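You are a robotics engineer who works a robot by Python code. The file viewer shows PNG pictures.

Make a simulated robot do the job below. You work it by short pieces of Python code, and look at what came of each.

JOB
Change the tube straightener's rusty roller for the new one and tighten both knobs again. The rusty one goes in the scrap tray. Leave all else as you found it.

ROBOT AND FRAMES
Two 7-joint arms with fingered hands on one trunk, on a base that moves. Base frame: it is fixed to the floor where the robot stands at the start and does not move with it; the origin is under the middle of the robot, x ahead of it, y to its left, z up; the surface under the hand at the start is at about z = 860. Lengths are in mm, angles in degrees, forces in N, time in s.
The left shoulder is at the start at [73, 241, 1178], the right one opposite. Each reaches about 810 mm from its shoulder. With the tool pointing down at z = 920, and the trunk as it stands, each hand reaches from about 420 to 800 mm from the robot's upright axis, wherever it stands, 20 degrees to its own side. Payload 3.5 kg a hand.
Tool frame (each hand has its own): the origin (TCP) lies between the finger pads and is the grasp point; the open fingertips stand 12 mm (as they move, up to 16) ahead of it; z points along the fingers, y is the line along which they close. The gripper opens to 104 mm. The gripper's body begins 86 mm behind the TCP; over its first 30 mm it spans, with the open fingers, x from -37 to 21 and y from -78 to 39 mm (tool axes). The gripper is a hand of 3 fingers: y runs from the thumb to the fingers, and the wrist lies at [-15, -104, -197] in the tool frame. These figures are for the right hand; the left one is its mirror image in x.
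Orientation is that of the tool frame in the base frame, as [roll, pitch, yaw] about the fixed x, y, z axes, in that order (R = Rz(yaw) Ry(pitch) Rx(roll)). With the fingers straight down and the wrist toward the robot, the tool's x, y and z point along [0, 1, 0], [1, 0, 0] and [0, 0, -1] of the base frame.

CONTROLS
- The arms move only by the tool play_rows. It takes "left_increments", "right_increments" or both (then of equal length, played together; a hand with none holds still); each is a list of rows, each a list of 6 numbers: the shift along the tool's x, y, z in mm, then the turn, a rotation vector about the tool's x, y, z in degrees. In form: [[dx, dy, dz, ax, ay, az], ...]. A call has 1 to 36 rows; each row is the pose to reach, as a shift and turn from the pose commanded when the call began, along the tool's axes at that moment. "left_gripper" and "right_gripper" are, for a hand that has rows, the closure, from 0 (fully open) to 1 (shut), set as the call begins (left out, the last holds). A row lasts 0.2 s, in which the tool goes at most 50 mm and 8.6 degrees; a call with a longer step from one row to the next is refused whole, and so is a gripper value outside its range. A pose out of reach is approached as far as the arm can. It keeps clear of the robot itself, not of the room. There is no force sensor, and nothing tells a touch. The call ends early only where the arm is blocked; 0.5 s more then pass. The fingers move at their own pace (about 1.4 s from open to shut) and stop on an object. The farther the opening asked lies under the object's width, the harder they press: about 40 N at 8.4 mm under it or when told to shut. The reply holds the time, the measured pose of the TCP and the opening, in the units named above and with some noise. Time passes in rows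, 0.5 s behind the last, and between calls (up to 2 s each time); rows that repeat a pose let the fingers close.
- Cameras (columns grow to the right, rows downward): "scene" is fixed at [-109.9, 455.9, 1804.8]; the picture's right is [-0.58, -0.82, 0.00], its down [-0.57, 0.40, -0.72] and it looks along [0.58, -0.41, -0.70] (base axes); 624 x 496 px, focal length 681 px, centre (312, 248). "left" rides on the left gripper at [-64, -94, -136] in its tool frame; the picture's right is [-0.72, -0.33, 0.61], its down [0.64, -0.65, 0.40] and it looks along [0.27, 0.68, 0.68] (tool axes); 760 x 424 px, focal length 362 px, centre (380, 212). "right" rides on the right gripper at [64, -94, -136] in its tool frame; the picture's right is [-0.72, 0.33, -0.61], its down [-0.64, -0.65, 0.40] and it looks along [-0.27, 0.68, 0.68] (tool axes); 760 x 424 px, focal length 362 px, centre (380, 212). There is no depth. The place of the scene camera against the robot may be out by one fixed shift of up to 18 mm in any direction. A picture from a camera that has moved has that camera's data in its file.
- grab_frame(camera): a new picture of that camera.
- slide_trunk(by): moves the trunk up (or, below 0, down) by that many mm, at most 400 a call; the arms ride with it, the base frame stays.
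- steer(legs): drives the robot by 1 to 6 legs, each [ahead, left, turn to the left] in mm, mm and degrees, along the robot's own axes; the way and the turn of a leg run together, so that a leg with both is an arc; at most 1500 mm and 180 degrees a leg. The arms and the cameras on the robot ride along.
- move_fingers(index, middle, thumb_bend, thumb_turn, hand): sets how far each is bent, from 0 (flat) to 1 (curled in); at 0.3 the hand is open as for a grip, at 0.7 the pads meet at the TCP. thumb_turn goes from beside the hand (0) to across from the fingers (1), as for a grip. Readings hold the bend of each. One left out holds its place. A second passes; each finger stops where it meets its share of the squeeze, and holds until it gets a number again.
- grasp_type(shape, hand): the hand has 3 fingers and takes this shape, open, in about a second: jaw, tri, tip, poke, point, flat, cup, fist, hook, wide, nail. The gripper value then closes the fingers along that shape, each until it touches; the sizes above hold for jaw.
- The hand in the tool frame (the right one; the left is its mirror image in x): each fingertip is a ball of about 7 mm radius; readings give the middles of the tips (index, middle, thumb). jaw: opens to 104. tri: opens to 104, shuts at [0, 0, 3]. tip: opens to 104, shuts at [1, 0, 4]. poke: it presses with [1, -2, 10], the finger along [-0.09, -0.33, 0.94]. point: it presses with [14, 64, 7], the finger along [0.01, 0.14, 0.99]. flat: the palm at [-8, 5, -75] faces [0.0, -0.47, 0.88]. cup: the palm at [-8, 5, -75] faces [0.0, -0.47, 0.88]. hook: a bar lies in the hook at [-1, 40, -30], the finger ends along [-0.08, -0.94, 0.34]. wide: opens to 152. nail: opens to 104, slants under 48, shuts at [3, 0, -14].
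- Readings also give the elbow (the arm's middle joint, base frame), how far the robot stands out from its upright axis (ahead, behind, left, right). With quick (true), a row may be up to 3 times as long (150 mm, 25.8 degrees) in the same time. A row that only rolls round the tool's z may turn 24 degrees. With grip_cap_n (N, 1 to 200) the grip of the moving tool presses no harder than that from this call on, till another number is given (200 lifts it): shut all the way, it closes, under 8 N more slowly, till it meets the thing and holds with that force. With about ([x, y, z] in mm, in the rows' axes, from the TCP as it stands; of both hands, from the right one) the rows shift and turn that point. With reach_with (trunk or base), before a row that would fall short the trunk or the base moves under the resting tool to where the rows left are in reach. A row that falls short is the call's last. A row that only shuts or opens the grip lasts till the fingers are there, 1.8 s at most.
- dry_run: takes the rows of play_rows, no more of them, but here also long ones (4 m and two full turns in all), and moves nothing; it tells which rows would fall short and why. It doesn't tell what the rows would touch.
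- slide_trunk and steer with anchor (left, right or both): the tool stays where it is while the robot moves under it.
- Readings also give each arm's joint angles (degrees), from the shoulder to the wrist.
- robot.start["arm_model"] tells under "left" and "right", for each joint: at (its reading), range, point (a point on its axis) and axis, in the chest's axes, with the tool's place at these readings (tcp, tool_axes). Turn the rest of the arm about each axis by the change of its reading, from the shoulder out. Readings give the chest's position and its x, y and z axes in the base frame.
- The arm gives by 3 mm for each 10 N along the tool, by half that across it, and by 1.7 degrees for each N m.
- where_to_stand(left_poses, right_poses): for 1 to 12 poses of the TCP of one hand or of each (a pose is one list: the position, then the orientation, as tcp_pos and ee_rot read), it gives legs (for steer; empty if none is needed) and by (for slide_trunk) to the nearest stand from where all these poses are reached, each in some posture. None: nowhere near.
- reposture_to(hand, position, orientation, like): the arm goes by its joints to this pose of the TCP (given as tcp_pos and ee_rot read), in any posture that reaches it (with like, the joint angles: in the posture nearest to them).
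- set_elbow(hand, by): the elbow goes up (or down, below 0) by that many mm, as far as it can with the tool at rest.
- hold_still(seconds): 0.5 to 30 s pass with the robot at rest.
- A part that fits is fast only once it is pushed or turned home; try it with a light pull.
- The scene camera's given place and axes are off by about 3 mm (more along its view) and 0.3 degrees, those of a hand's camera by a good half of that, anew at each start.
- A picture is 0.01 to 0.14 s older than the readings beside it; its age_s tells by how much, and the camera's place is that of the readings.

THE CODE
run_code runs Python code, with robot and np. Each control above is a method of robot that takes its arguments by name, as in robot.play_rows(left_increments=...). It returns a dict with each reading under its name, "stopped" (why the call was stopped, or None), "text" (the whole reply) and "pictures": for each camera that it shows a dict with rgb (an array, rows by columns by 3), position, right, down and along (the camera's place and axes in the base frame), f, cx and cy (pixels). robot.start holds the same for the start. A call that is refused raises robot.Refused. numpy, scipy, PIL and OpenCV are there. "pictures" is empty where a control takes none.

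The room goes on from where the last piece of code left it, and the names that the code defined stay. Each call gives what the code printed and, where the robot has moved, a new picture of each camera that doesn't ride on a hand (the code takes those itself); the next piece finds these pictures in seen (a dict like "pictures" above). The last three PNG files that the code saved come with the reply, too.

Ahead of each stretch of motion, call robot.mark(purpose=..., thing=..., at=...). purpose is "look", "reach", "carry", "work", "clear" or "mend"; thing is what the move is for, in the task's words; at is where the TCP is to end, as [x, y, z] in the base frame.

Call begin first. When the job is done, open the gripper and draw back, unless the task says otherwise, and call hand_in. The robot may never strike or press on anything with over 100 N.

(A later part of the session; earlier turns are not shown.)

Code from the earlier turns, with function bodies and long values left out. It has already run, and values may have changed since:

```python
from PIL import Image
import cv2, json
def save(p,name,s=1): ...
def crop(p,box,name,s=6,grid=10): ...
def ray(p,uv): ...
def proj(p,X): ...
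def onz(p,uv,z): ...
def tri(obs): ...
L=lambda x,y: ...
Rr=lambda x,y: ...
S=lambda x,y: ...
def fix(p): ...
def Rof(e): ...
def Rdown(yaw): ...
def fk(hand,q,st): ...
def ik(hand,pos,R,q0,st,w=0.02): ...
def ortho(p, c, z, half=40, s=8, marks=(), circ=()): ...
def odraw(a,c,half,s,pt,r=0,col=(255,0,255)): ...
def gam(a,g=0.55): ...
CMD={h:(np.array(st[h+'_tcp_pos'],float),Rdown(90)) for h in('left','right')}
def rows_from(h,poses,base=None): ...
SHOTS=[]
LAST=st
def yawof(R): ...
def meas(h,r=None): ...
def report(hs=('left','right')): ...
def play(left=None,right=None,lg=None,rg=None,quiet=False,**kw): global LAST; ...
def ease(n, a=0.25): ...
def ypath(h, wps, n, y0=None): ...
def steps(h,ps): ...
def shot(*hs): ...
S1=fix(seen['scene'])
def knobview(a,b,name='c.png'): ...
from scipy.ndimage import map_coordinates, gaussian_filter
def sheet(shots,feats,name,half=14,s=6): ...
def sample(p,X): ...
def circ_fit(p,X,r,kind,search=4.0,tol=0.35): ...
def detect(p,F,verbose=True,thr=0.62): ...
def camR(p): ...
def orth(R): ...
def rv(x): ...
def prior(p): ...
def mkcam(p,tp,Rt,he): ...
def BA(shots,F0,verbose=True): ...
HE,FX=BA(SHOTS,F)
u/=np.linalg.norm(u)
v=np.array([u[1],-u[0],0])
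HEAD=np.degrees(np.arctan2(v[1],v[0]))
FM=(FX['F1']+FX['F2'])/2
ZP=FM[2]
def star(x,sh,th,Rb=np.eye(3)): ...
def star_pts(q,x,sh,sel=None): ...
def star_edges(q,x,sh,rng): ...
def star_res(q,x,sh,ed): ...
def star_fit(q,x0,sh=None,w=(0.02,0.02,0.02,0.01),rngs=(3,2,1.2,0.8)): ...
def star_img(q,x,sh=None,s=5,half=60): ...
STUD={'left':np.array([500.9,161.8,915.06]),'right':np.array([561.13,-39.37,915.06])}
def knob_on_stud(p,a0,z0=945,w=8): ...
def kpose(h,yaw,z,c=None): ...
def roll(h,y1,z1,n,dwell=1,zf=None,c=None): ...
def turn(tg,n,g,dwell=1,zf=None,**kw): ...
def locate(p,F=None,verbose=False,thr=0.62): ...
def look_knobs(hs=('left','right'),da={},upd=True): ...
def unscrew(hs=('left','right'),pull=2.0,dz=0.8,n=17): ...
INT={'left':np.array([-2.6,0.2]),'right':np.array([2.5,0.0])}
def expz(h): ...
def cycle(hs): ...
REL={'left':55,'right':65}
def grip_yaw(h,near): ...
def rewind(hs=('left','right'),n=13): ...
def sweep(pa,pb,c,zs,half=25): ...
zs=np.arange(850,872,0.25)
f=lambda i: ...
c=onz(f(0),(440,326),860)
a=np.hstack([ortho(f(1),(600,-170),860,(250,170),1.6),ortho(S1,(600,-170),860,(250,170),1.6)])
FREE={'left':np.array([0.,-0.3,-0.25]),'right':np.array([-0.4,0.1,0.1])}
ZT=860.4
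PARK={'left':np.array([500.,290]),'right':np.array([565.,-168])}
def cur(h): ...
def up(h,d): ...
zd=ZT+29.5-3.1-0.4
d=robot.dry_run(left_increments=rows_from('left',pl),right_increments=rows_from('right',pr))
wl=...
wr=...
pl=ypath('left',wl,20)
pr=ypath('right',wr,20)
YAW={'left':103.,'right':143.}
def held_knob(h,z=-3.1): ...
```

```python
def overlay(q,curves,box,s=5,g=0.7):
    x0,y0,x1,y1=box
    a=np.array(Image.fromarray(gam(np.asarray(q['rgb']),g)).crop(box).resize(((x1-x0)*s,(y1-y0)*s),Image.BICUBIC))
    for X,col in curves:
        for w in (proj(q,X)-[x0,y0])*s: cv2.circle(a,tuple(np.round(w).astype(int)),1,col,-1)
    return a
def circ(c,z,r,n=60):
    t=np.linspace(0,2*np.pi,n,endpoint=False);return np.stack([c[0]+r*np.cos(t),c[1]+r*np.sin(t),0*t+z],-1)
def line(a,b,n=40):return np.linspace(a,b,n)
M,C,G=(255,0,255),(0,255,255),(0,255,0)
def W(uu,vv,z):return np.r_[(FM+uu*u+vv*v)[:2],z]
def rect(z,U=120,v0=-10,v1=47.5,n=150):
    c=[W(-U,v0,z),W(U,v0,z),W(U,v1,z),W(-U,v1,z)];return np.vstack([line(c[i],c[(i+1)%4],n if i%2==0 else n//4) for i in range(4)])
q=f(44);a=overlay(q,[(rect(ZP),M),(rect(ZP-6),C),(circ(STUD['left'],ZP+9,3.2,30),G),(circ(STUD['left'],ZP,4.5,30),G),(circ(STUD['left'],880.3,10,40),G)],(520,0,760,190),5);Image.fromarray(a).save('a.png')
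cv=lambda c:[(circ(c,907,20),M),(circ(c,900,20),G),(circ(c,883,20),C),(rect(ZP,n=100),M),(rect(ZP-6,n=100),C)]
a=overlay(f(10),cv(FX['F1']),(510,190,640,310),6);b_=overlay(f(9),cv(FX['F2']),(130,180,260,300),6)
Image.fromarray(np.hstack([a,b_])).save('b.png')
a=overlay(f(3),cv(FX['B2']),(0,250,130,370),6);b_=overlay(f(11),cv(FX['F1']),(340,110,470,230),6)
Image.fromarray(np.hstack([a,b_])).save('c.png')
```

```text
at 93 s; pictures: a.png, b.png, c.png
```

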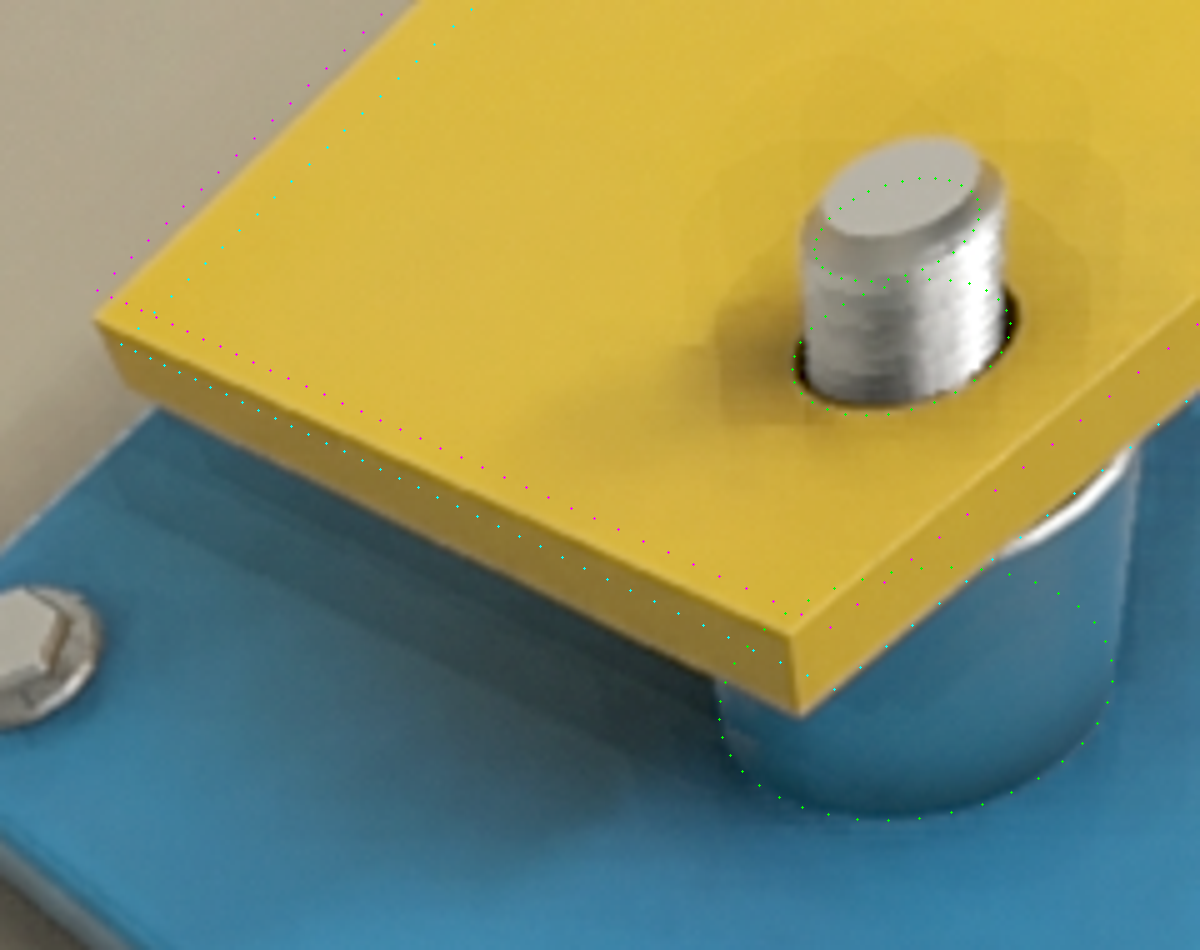

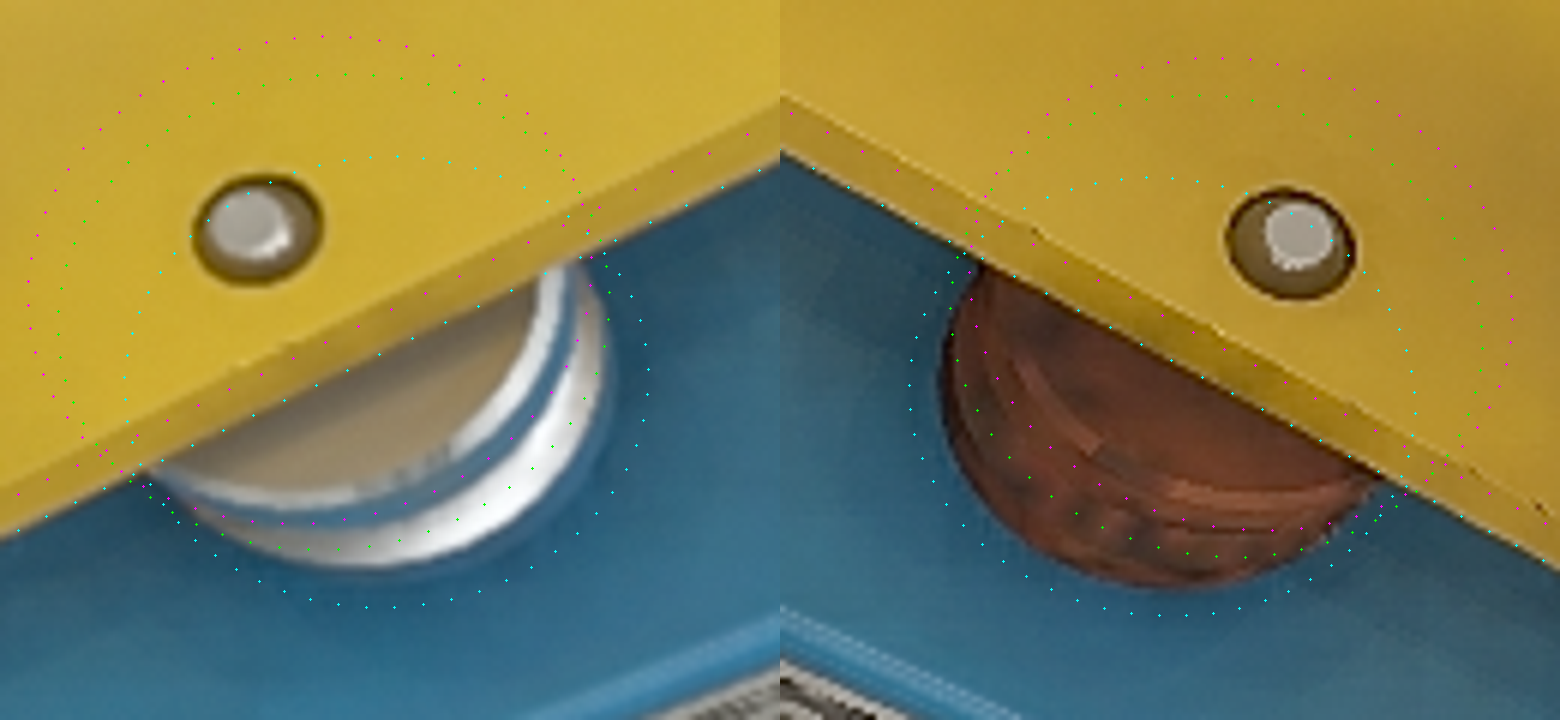

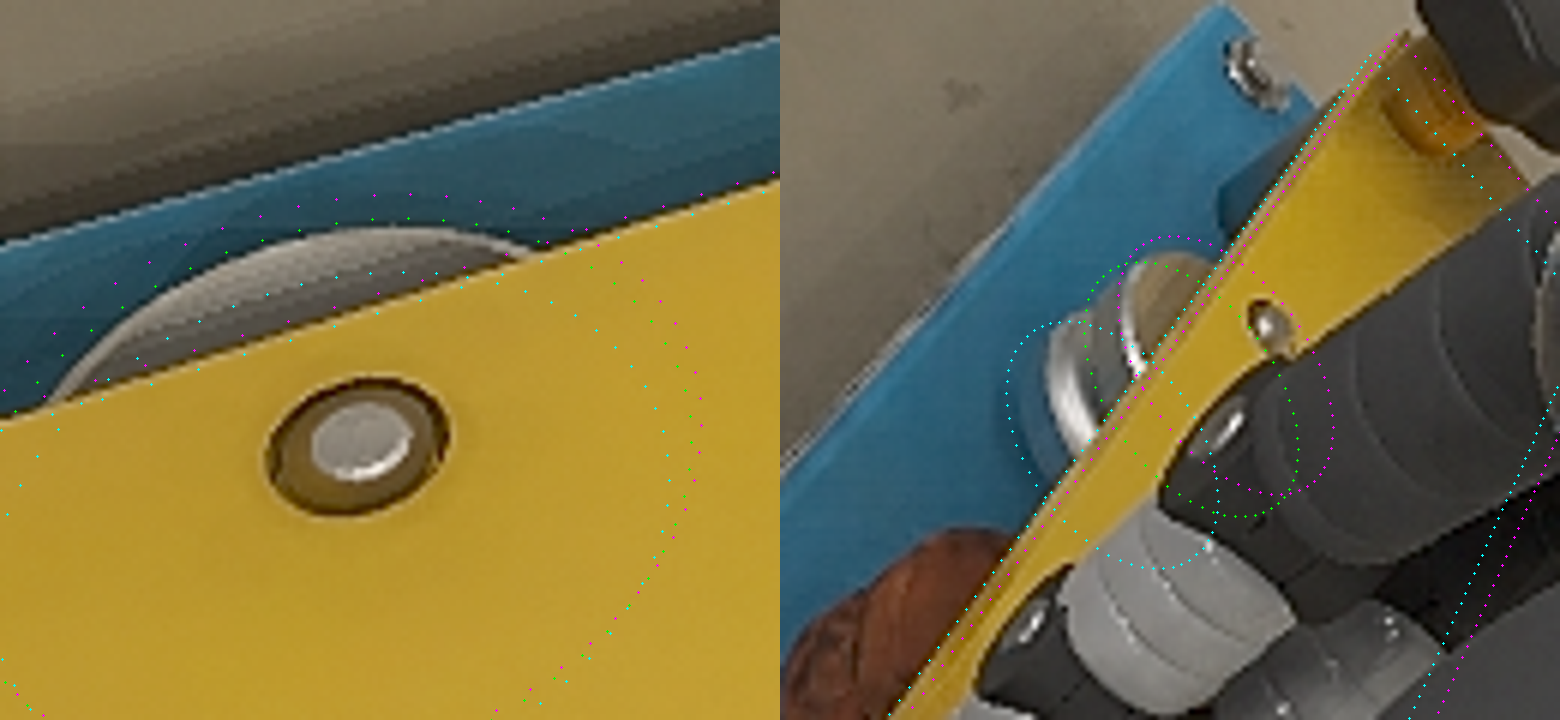

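```python
PY=90+HEAD
PG=W(1.3,18.75,916.0)          # true TCP for the plate grip
wl=[(up('left',42),103,0.4),(np.r_[497,265,1000],85,1)]
wr=[(up('right',45),141,0.3),(np.r_[560,-70,975],124,0.62),(PG+[0,0,32]-FREE['right'],PY,1)]
pl=[CMD['left']]+ypath('left',wl,15);pr=[CMD['right']]+ypath('right',wr,15)
print(steps('left',pl),steps('right',pr));print(np.array([p for p,R in pr]))
robot.mark(purpose='reach',thing='top plate',at=list(PG))
play(pl,pr,0.42,0.27);YAW={'left':85.,'right':PY}
a,b=shot('left','right');qa=locate(a);qb=locate(b);save(a,'a.png',1.5);save(b,'b.png',1.5)
```

```text
(np.float64(11.061035498299955), np.float64(3.4037364173123033)) (np.float64(35.19457206008206), np.float64(5.478376374671243))
[[ 565.   -168.    886.1 ]
 [ 565.   -168.    889.43]
 [ 565.   -168.    896.13]
 [ 565.   -168.    906.1 ]
 [ 565.   -168.    918.31]
 [ 565.   -168.    930.34]
 [ 564.55 -158.29  943.93]
 [ 563.3  -132.24  958.79]
 [ 561.63  -99.12  970.58]
 [ 559.89  -68.22  975.  ]
 [ 558.02  -40.18  974.2 ]
 [ 555.82  -11.01  971.3 ]
 [ 553.36   18.86  965.41]
 [ 551.22   43.29  957.99]
 [ 549.74   59.75  951.52]
 [ 549.     67.79  947.9 ]]
t 97.6 stopped None chest [54.1, 0.4, 1178.7]
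  left pos [ 497.   264.5 1001.6] rot [-179.9, -0.3, 84.9] err [ 0.  -0.5  1.6] [ 0.31  0.07 -0.1 ] w 58.7 tips [[-5.3, 37.5, 4.6], [10.9, 37.1, 2.4], [0.1, -38.3, 3.6]] q [ 126.   64. -117.  124.   66.  -61.   62.]
  right pos [549.7  67.1 947.5] rot [-179.9, -0.3, 106.9] err [ 0.7  -0.69 -0.4 ] [0.26 0.18 0.22] w 76.0 tips [[6.2, 45.4, 4.1], [-12.4, 45.0, 4.4], [0.2, -46.5, 3.2]] q [ 106.    5. -105.   86.   62.  -62.   76.]
46 left ['B2', 'F1', 'B1', 'LF', 'LB'] res 2.9 tcp [ 496.73  264.2  1000.82] vs cmd [-0.27 -0.8   0.82] rot err [ 0.24 -0.06 -0.21]
47 right ['B2', 'F1', 'B1', 'LF'] res 2.1 tcp [549.21  67.73 948.41] vs cmd [ 0.21 -0.06  0.51] rot err [0.25 0.05 0.06]
at 98 s; pictures: scene, a.png, b.png
```

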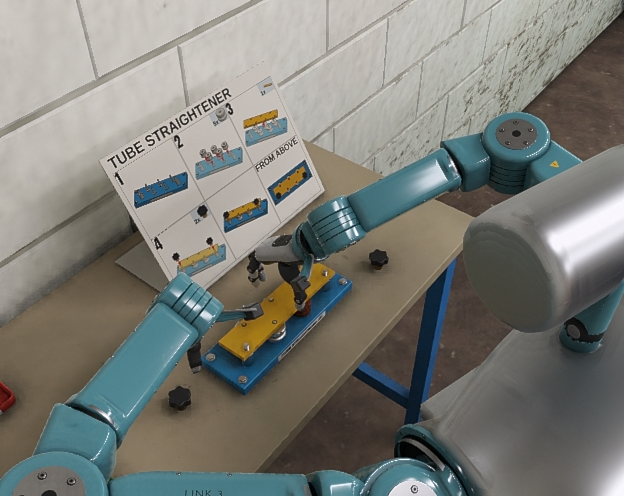

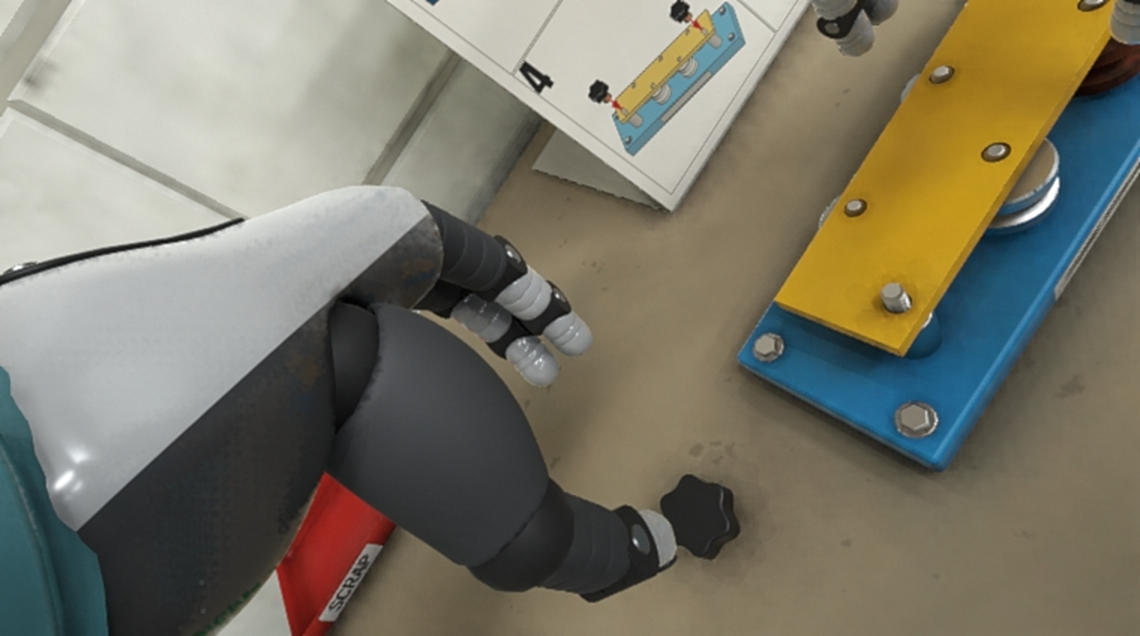

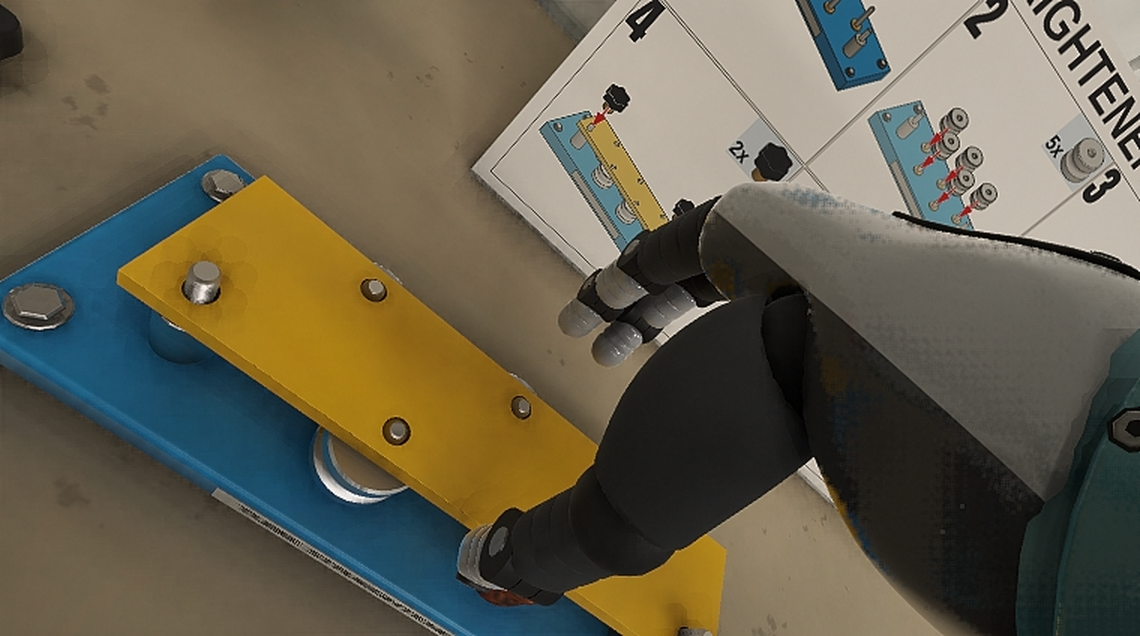

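```python
FREE['right']=np.array([0.1,0,0.4])
pr=ypath('right',[(PG-FREE['right'],PY)],6)
robot.mark(purpose='reach',thing='top plate',at=list(PG))
play(right=pr)
b=shot('right');qb=locate(b)
play(rg=0.62)
a,b=shot('left','right');qa=locate(a);qb=locate(b);save(a,'a.png',1.5);save(b,'b.png',1.5)
Image.fromarray(np.hstack([overlay(qa,[],(560,0,760,130),4),overlay(qb,[],(260,190,460,320),4)])).save('c.png')
```

```text
t 99.2 stopped None chest [53.3, -0.4, 1181.5]
  right pos [548.6  67.  915.7] rot [-179.9, -0.3, 106.9] err [ 0.1  -0.89  0.1 ] [0.26 0.18 0.22] w 76.0 tips [[6.2, 45.4, 4.1], [-12.4, 45.0, 4.4], [0.2, -46.5, 3.2]] q [ 102.    4. -108.   85.   58.  -60.   78.]
48 right ['B2', 'F1', 'B1', 'LF'] res 2.0 tcp [549.54  67.68 916.35] vs cmd [ 1.04 -0.21  0.75] rot err [ 0.25 -0.1   0.13]
t 100.5 stopped None chest [53.1, -0.5, 1181.5]
  right pos [549.1  67.8 916.5] rot [179.6, 0.0, 106.8] err [ 0.6  -0.09  0.9 ] [ 0.12 -0.38  0.12] w 43.8 tips [[6.0, 32.6, 4.2], [-12.7, 34.0, 3.6], [-0.6, -30.3, 3.0]] q [ 103.    4. -108.   85.   57.  -60.   79.]
49 left ['B2', 'F1', 'B1', 'LF', 'LB'] res 1.9 tcp [ 496.52  264.25 1000.46] vs cmd [-0.48 -0.75  0.46] rot err [ 0.3  -0.07 -0.26]
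50 right ['B2', 'F1', 'B1', 'LF'] res 1.8 tcp [548.55  67.16 916.6 ] vs cmd [ 0.05 -0.72  1.  ] rot err [ 0.07 -0.65 -0.05]
at 100 s; pictures: scene, a.png, b.png, c.png
```

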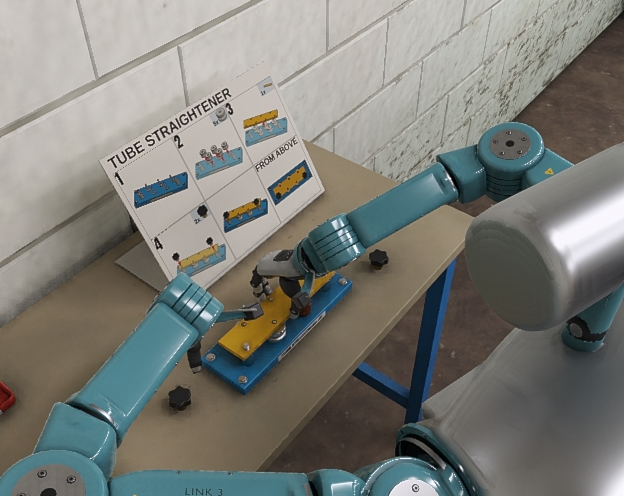

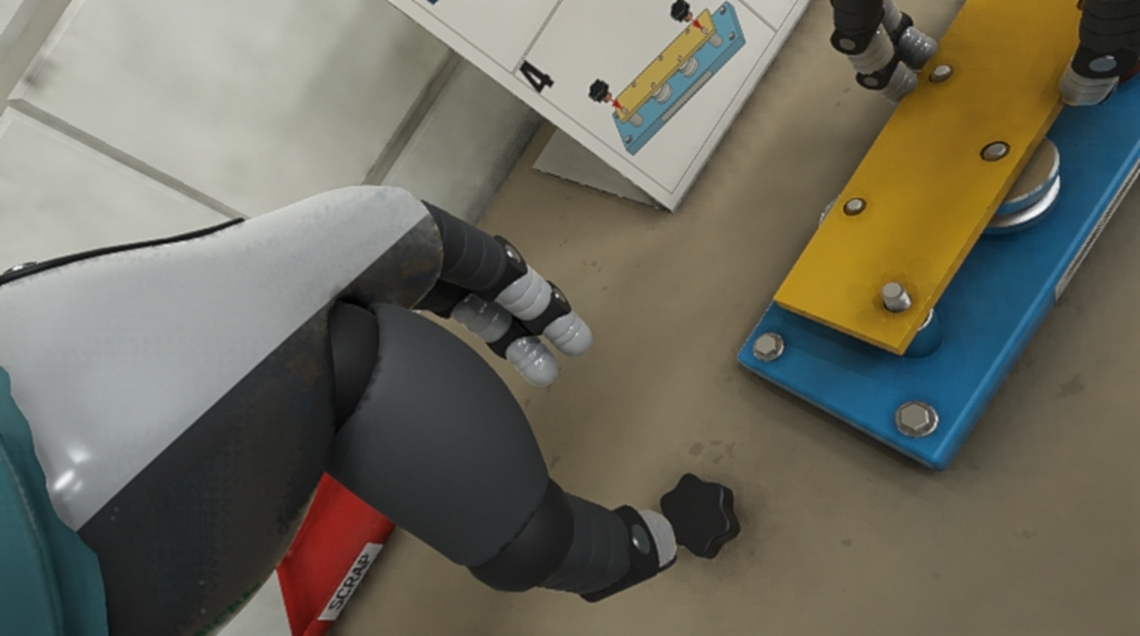

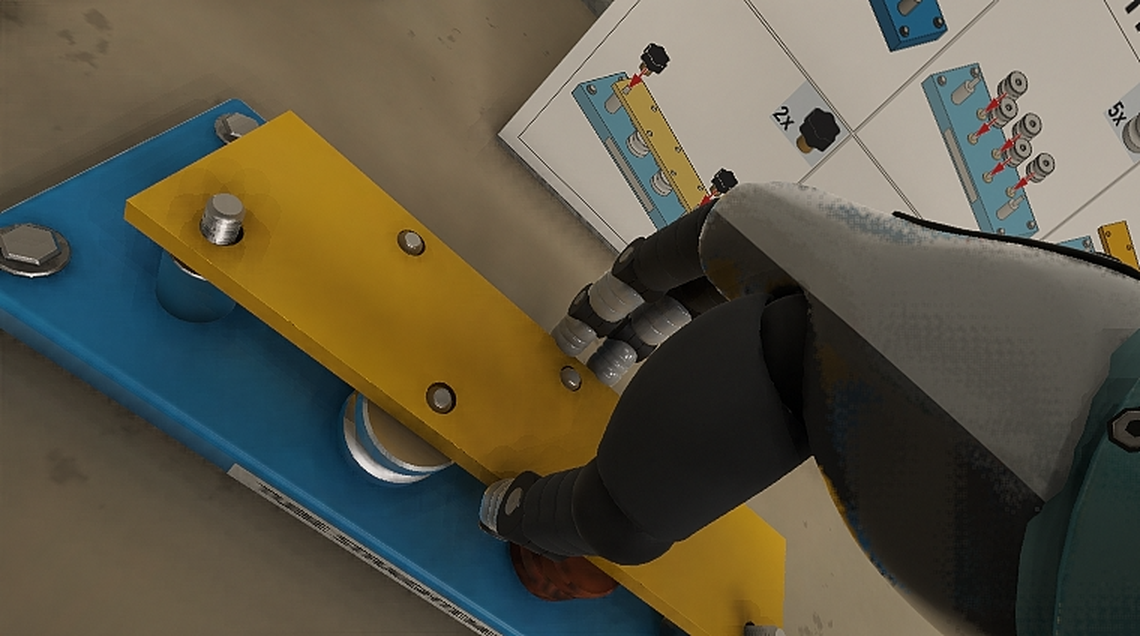

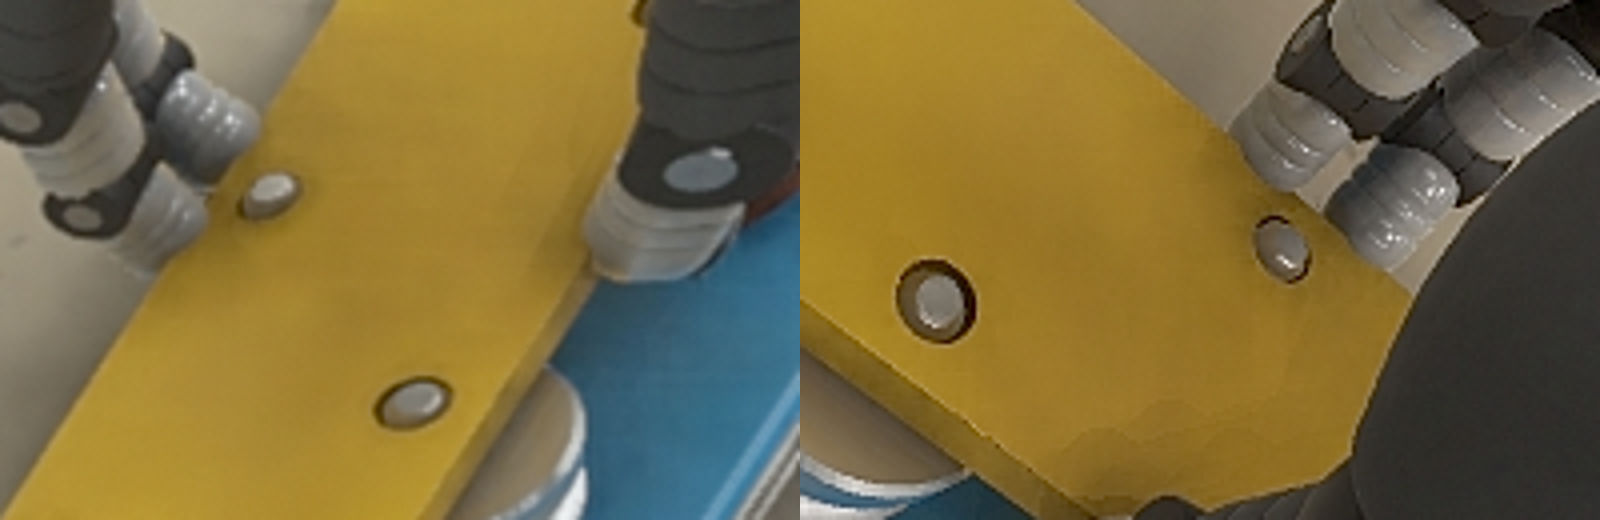

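```python
def ball(q,c,r=7,n=40):
    d=c-q['position'];d/=np.linalg.norm(d);a=np.cross(d,[0,0,1]);a/=np.linalg.norm(a);b=np.cross(d,a);t=np.linspace(0,2*np.pi,n,endpoint=False)
    return c+r*(np.outer(np.cos(t),a)+np.outer(np.sin(t),b))
tips=[qb['tp']+qb['Rt']@t for t in b['tips']];print(tips)
R2=lambda z:rect(z,122,-9,46.5,300)
S2=fix(seen['scene'])
Image.fromarray(overlay(qa,[(ball(qa,t),M) for t in tips]+[(R2(ZP),C),(R2(ZP-8),G)],(540,0,760,110),7)).save('a.png')
Image.fromarray(overlay(qb,[(ball(qb,t),M) for t in tips]+[(R2(ZP),C),(R2(ZP-8),G)],(290,190,450,380),6)).save('b.png')
Image.fromarray(overlay(S2,[(ball(S2,t),M) for t in tips]+[(R2(ZP),C),(R2(ZP-8),G)],(235,260,325,345),12)).save('c.png')
print(LAST['right_bend'])
```

```text
[array([578.11,  82.25, 912.75]), array([584.8 ,  64.73, 913.41]), array([519.72,  57.92, 913.26])]
[0.5, 0.49, 0.55, 1.0]
at 100 s; pictures: a.png, b.png, c.png
```

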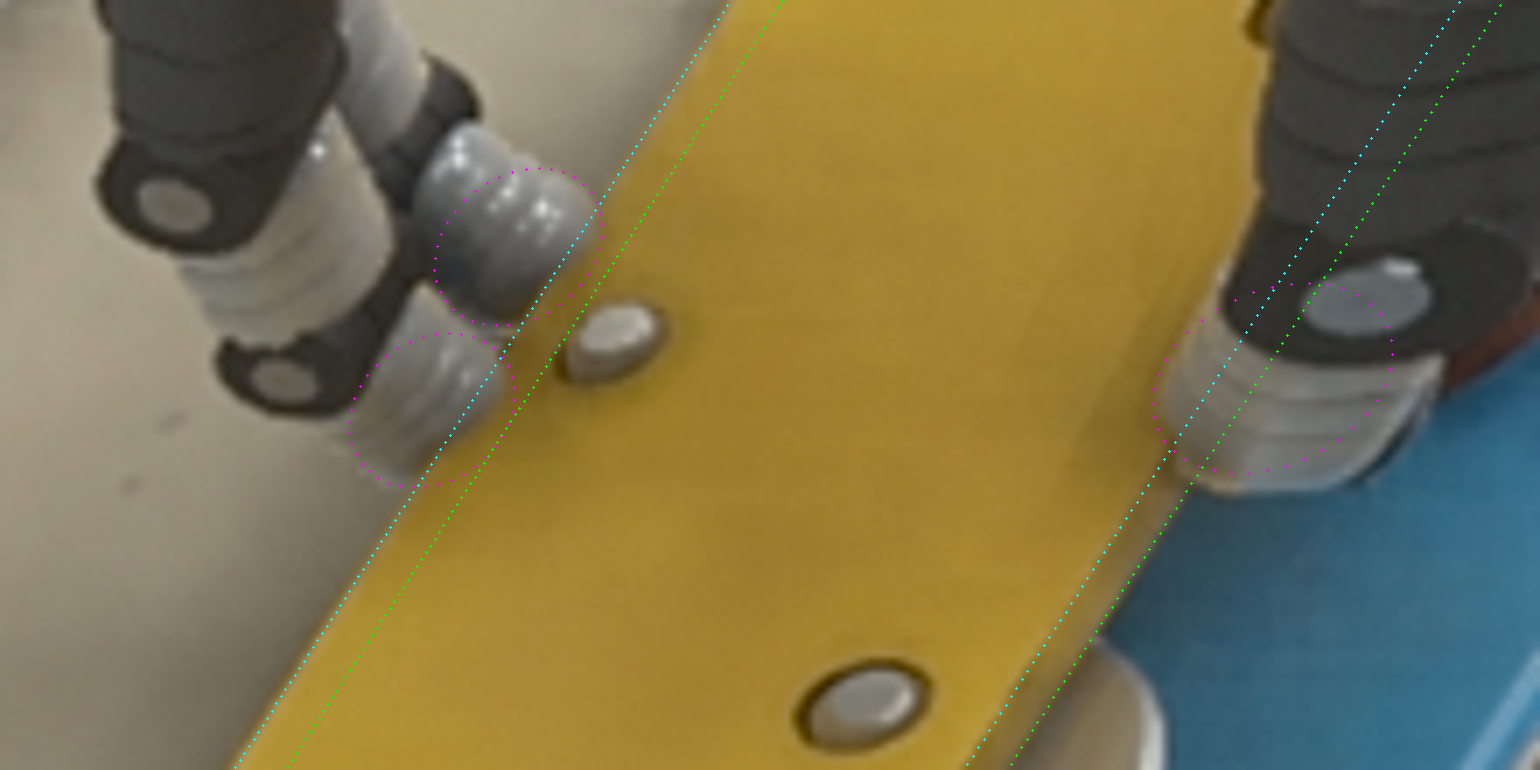

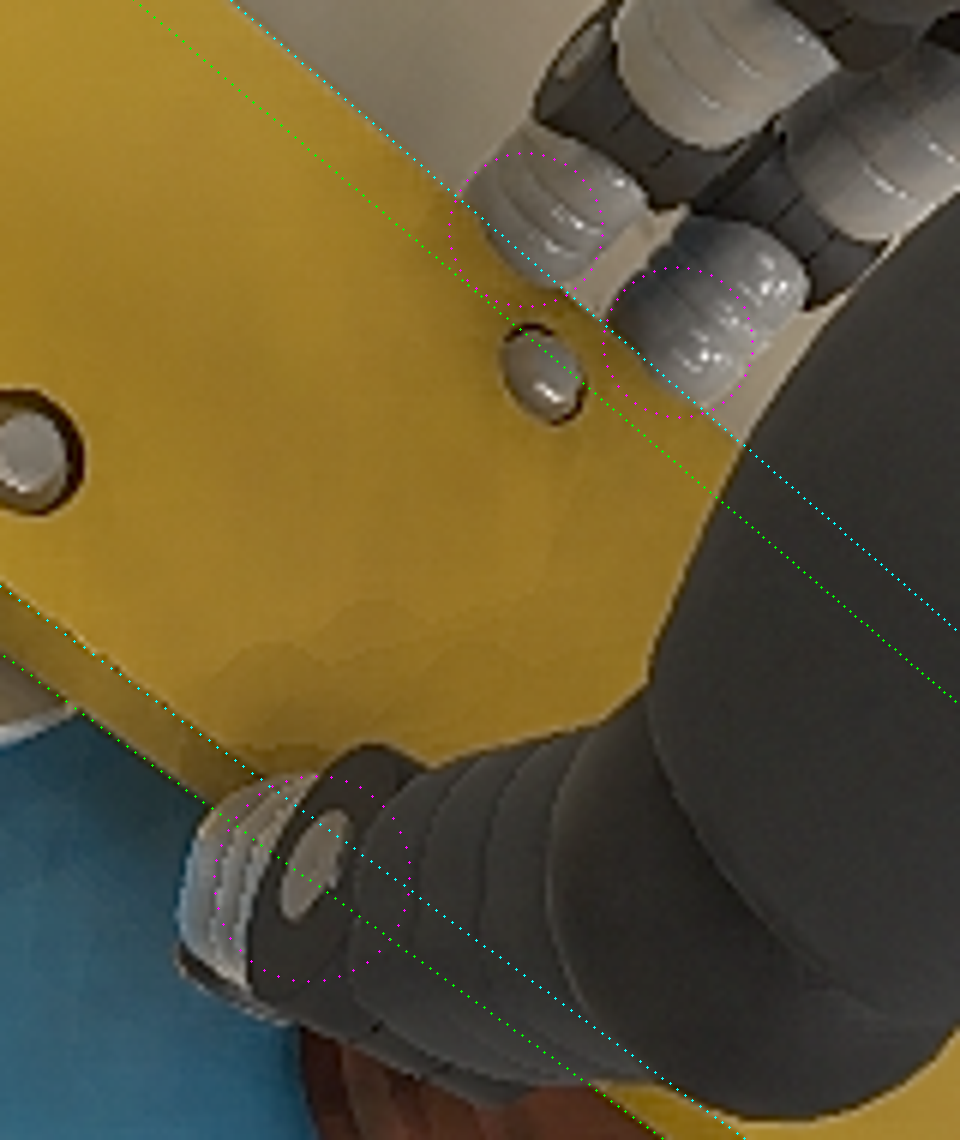

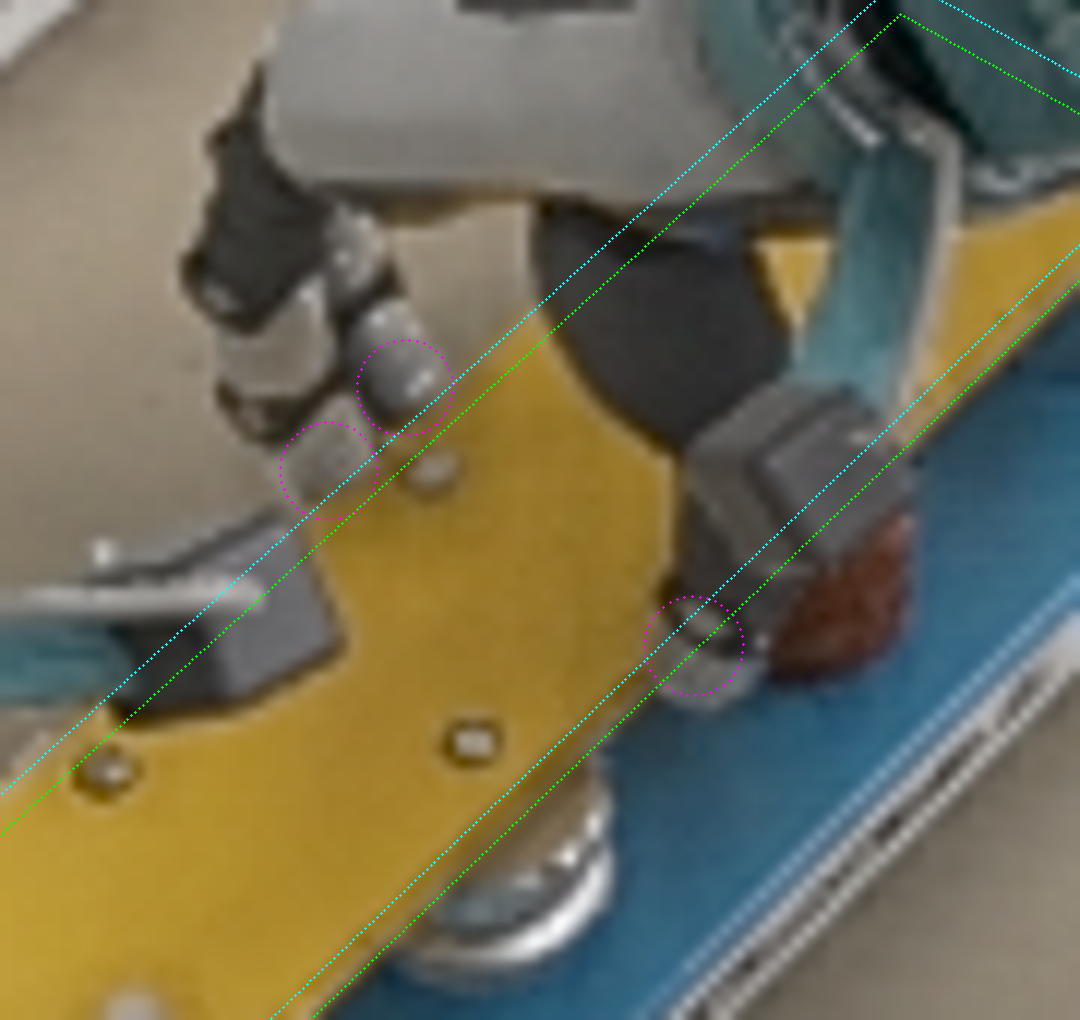

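```python
PLATE_CMD=(CMD['right'][0].copy(),CMD['right'][1].copy());REF=b
robot.mark(purpose='carry',thing='top plate (lift off)',at=list(PG+[0,0,35]))
p0=cur('right')
pr=[(p0+[0,0,z],CMD['right'][1]) for z in(1.5,4,7.5,11,15,19,24,29,33,35)]
play(right=pr)
a,b=shot('left','right');save(a,'a.png',1.5);save(b,'b.png',1.5)
Image.fromarray(((REF['rgb'].astype(int)+b['rgb'])//2).astype(np.uint8)).resize((1520,848),Image.BICUBIC).save('c.png')
```

```text
t 103.0 stopped None chest [52.1, 0.5, 1183.6]
  right pos [548.1  68.2 950.4] rot [-179.9, 0.1, 106.8] err [-0.4   0.31 -0.2 ] [-0.12  0.07  0.12] w 44.7 tips [[6.3, 31.7, 3.3], [-10.5, 33.0, 3.3], [-0.7, -31.4, 3.1]] q [ 106.    5. -105.   86.   62.  -62.   76.]
at 103 s; pictures: scene, a.png, b.png, c.png
```

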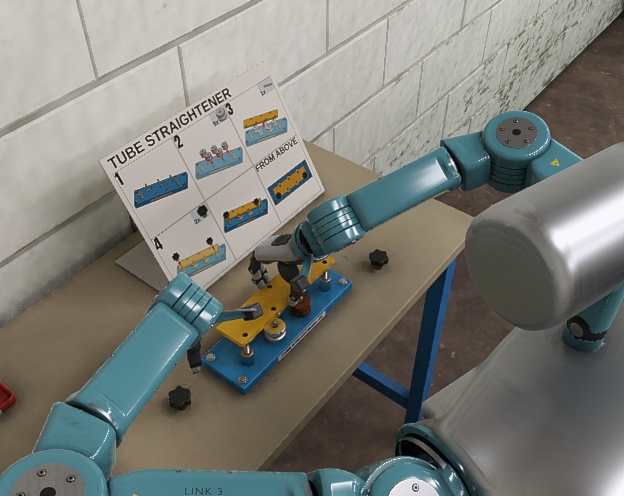

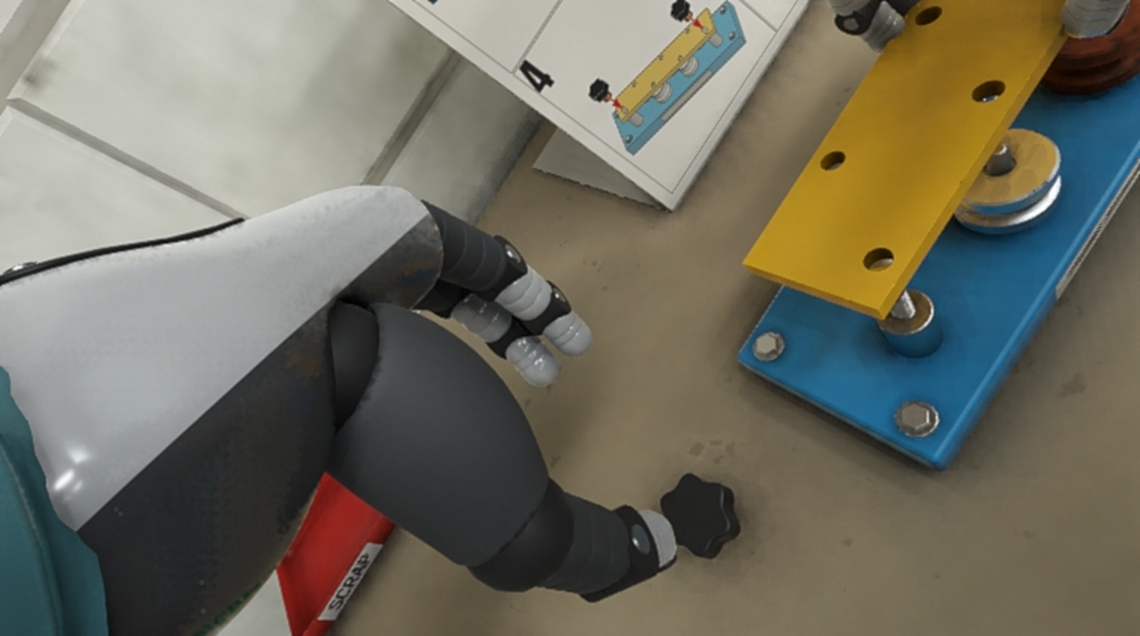

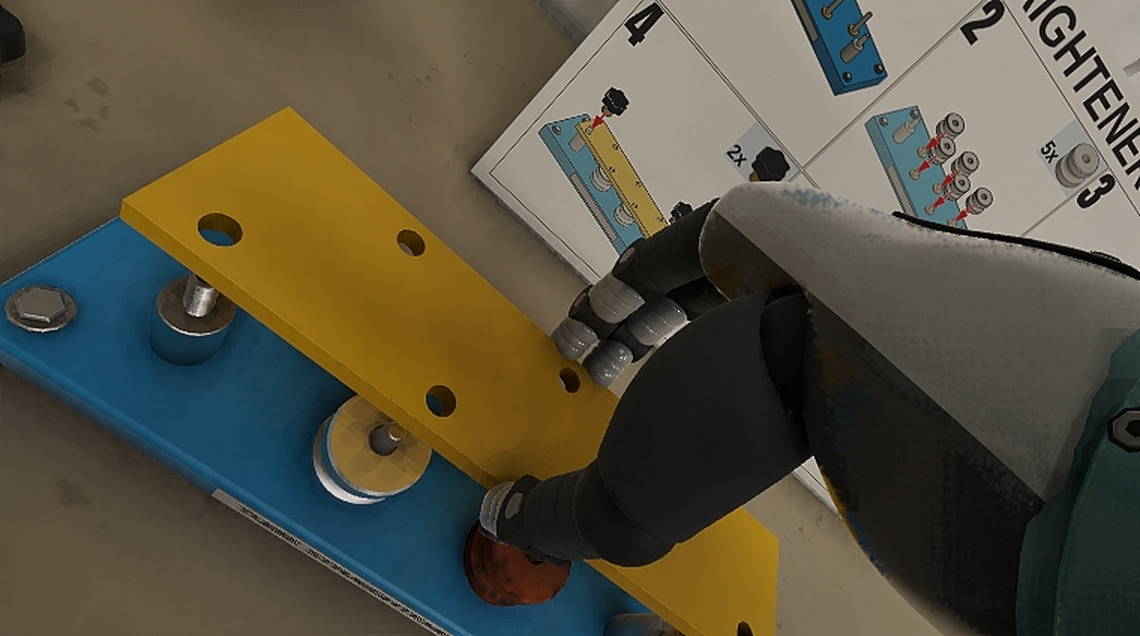

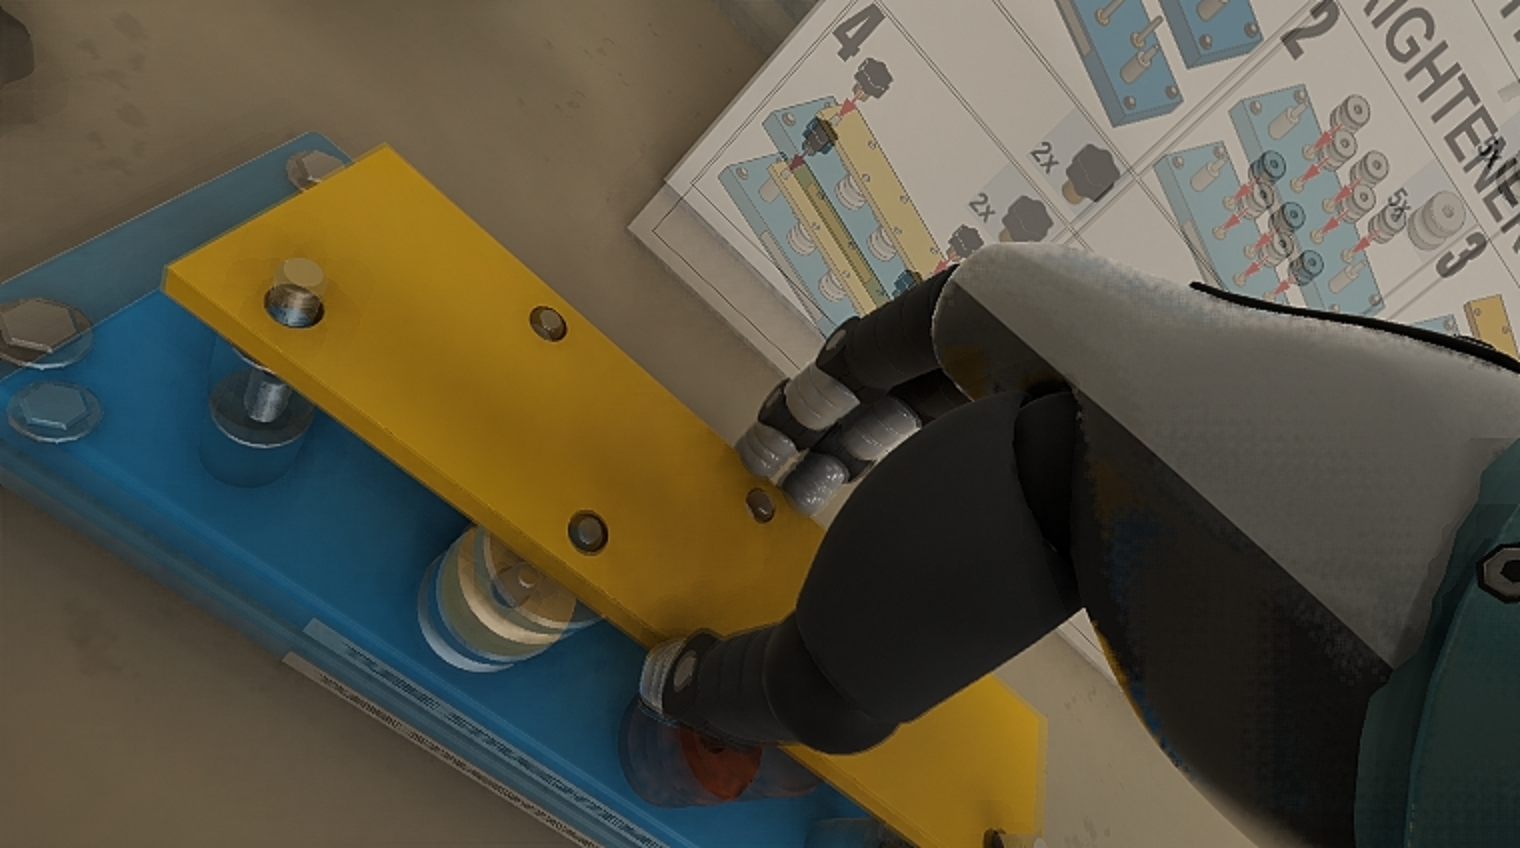

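```python
X,e=tri([(S1,(605/9,420+627/9)),(f(11),(505.5,79.3))]);print('new roller top',X,e);NEW=X
print('green corners',tri([(S1,(665/9,420+200/9)),(f(44),(214,341))]))
for z in (880,):
    print('green',[onz(S1,uv,z) for uv in[(665/9,420+200/9),(110/9,420+640/9),(1130/9,420+650/9)]])
    print('red',[onz(f(0),uv,z) for uv in[(224,399),(213.5,351),(270,343)]],[onz(S1,uv,z) for uv in[(13.5,394),(0,382)]])
a_=np.hstack([ortho(q,(620,540),880,(200,130),1.8) for q in(f(0),S2,qa)]);Image.fromarray(a_).save('a.png')
F2=FX['F2']
def reach(h,poses):
    d=robot.dry_run(**{h+'_increments':rows_from(h,poses)});print(d['text'])
reach('left',[(np.r_[520,150,1000],Rdown(10)),(np.r_[F2[:2],960],Rdown(-73.3)),(np.r_[F2[:2],904],Rdown(-73.3))])
reach('left',[(np.r_[600,450,960],Rdown(60)),(np.r_[680,570,900],Rdown(90))])
reach('left',[(np.r_[600,450,960],Rdown(60)),(np.r_[680,570,900],Rdown(120))])
reach('left',[(np.r_[NEW[:2],960],Rdown(60)),(np.r_[NEW[:2],882],Rdown(60))])
```

```text
new roller top [453.52 488.32 889.13] [array([0.2, 0.2]), array([0.2, 0.1])]
green corners (array([527.07, 452.73, 879.  ]), [array([-0.1, -0.1]), array([0.2, 0.4])])
green [array([526.04, 452.75, 880.  ]), array([502.89, 553.28, 880.  ]), array([407.89, 422.43, 880.  ])]
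red [array([630.34, 623.32, 880.  ]), array([723.45, 648.19, 880.  ]), array([655.38, 510.6 , 880.  ])] [array([663.52, 499.26, 880.  ]), array([698.88, 509.68, 880.  ])]
left hand would fall short: row 2, 3 (row 2: the arm is stretched; short by 21.0 mm and 13.0 degrees; the last pose is in reach with the trunk moved by -250.0 mm; with reach_with the robot looks for a place from which the rows are in reach)
left fingertips at the last pose, as now bent (base frame): [[504.0, 23.0, 900.0], [509.0, 7.0, 901.0], [579.0, 39.0, 901.0]]
left hand would fall short: row 2 (row 2: the arm is stretched; short by 50.0 mm and 10.0 degrees; the last pose is in reach with the trunk moved by -100.0 mm; with reach_with the robot looks for a place from which the rows are in reach)
left fingertips at the last pose, as now bent (base frame): [[717.0, 564.0, 896.0], [717.0, 581.0, 897.0], [641.0, 570.0, 897.0]]
left hand would fall short: row 2 (row 2: the arm is stretched; short by 11.0 mm and 4.0 degrees; the last pose is in reach with the trunk moved by -50.0 mm; with reach_with the robot looks for a place from which the rows are in reach)
left fingertips at the last pose, as now bent (base frame): [[715.0, 583.0, 896.0], [707.0, 598.0, 897.0], [646.0, 551.0, 897.0]]
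every row is in reach
left fingertips at the last pose, as now bent (base frame): [[483.0, 465.0, 878.0], [491.0, 479.0, 879.0], [420.0, 508.0, 879.0]]
at 103 s; pictures: scene, a.png
```

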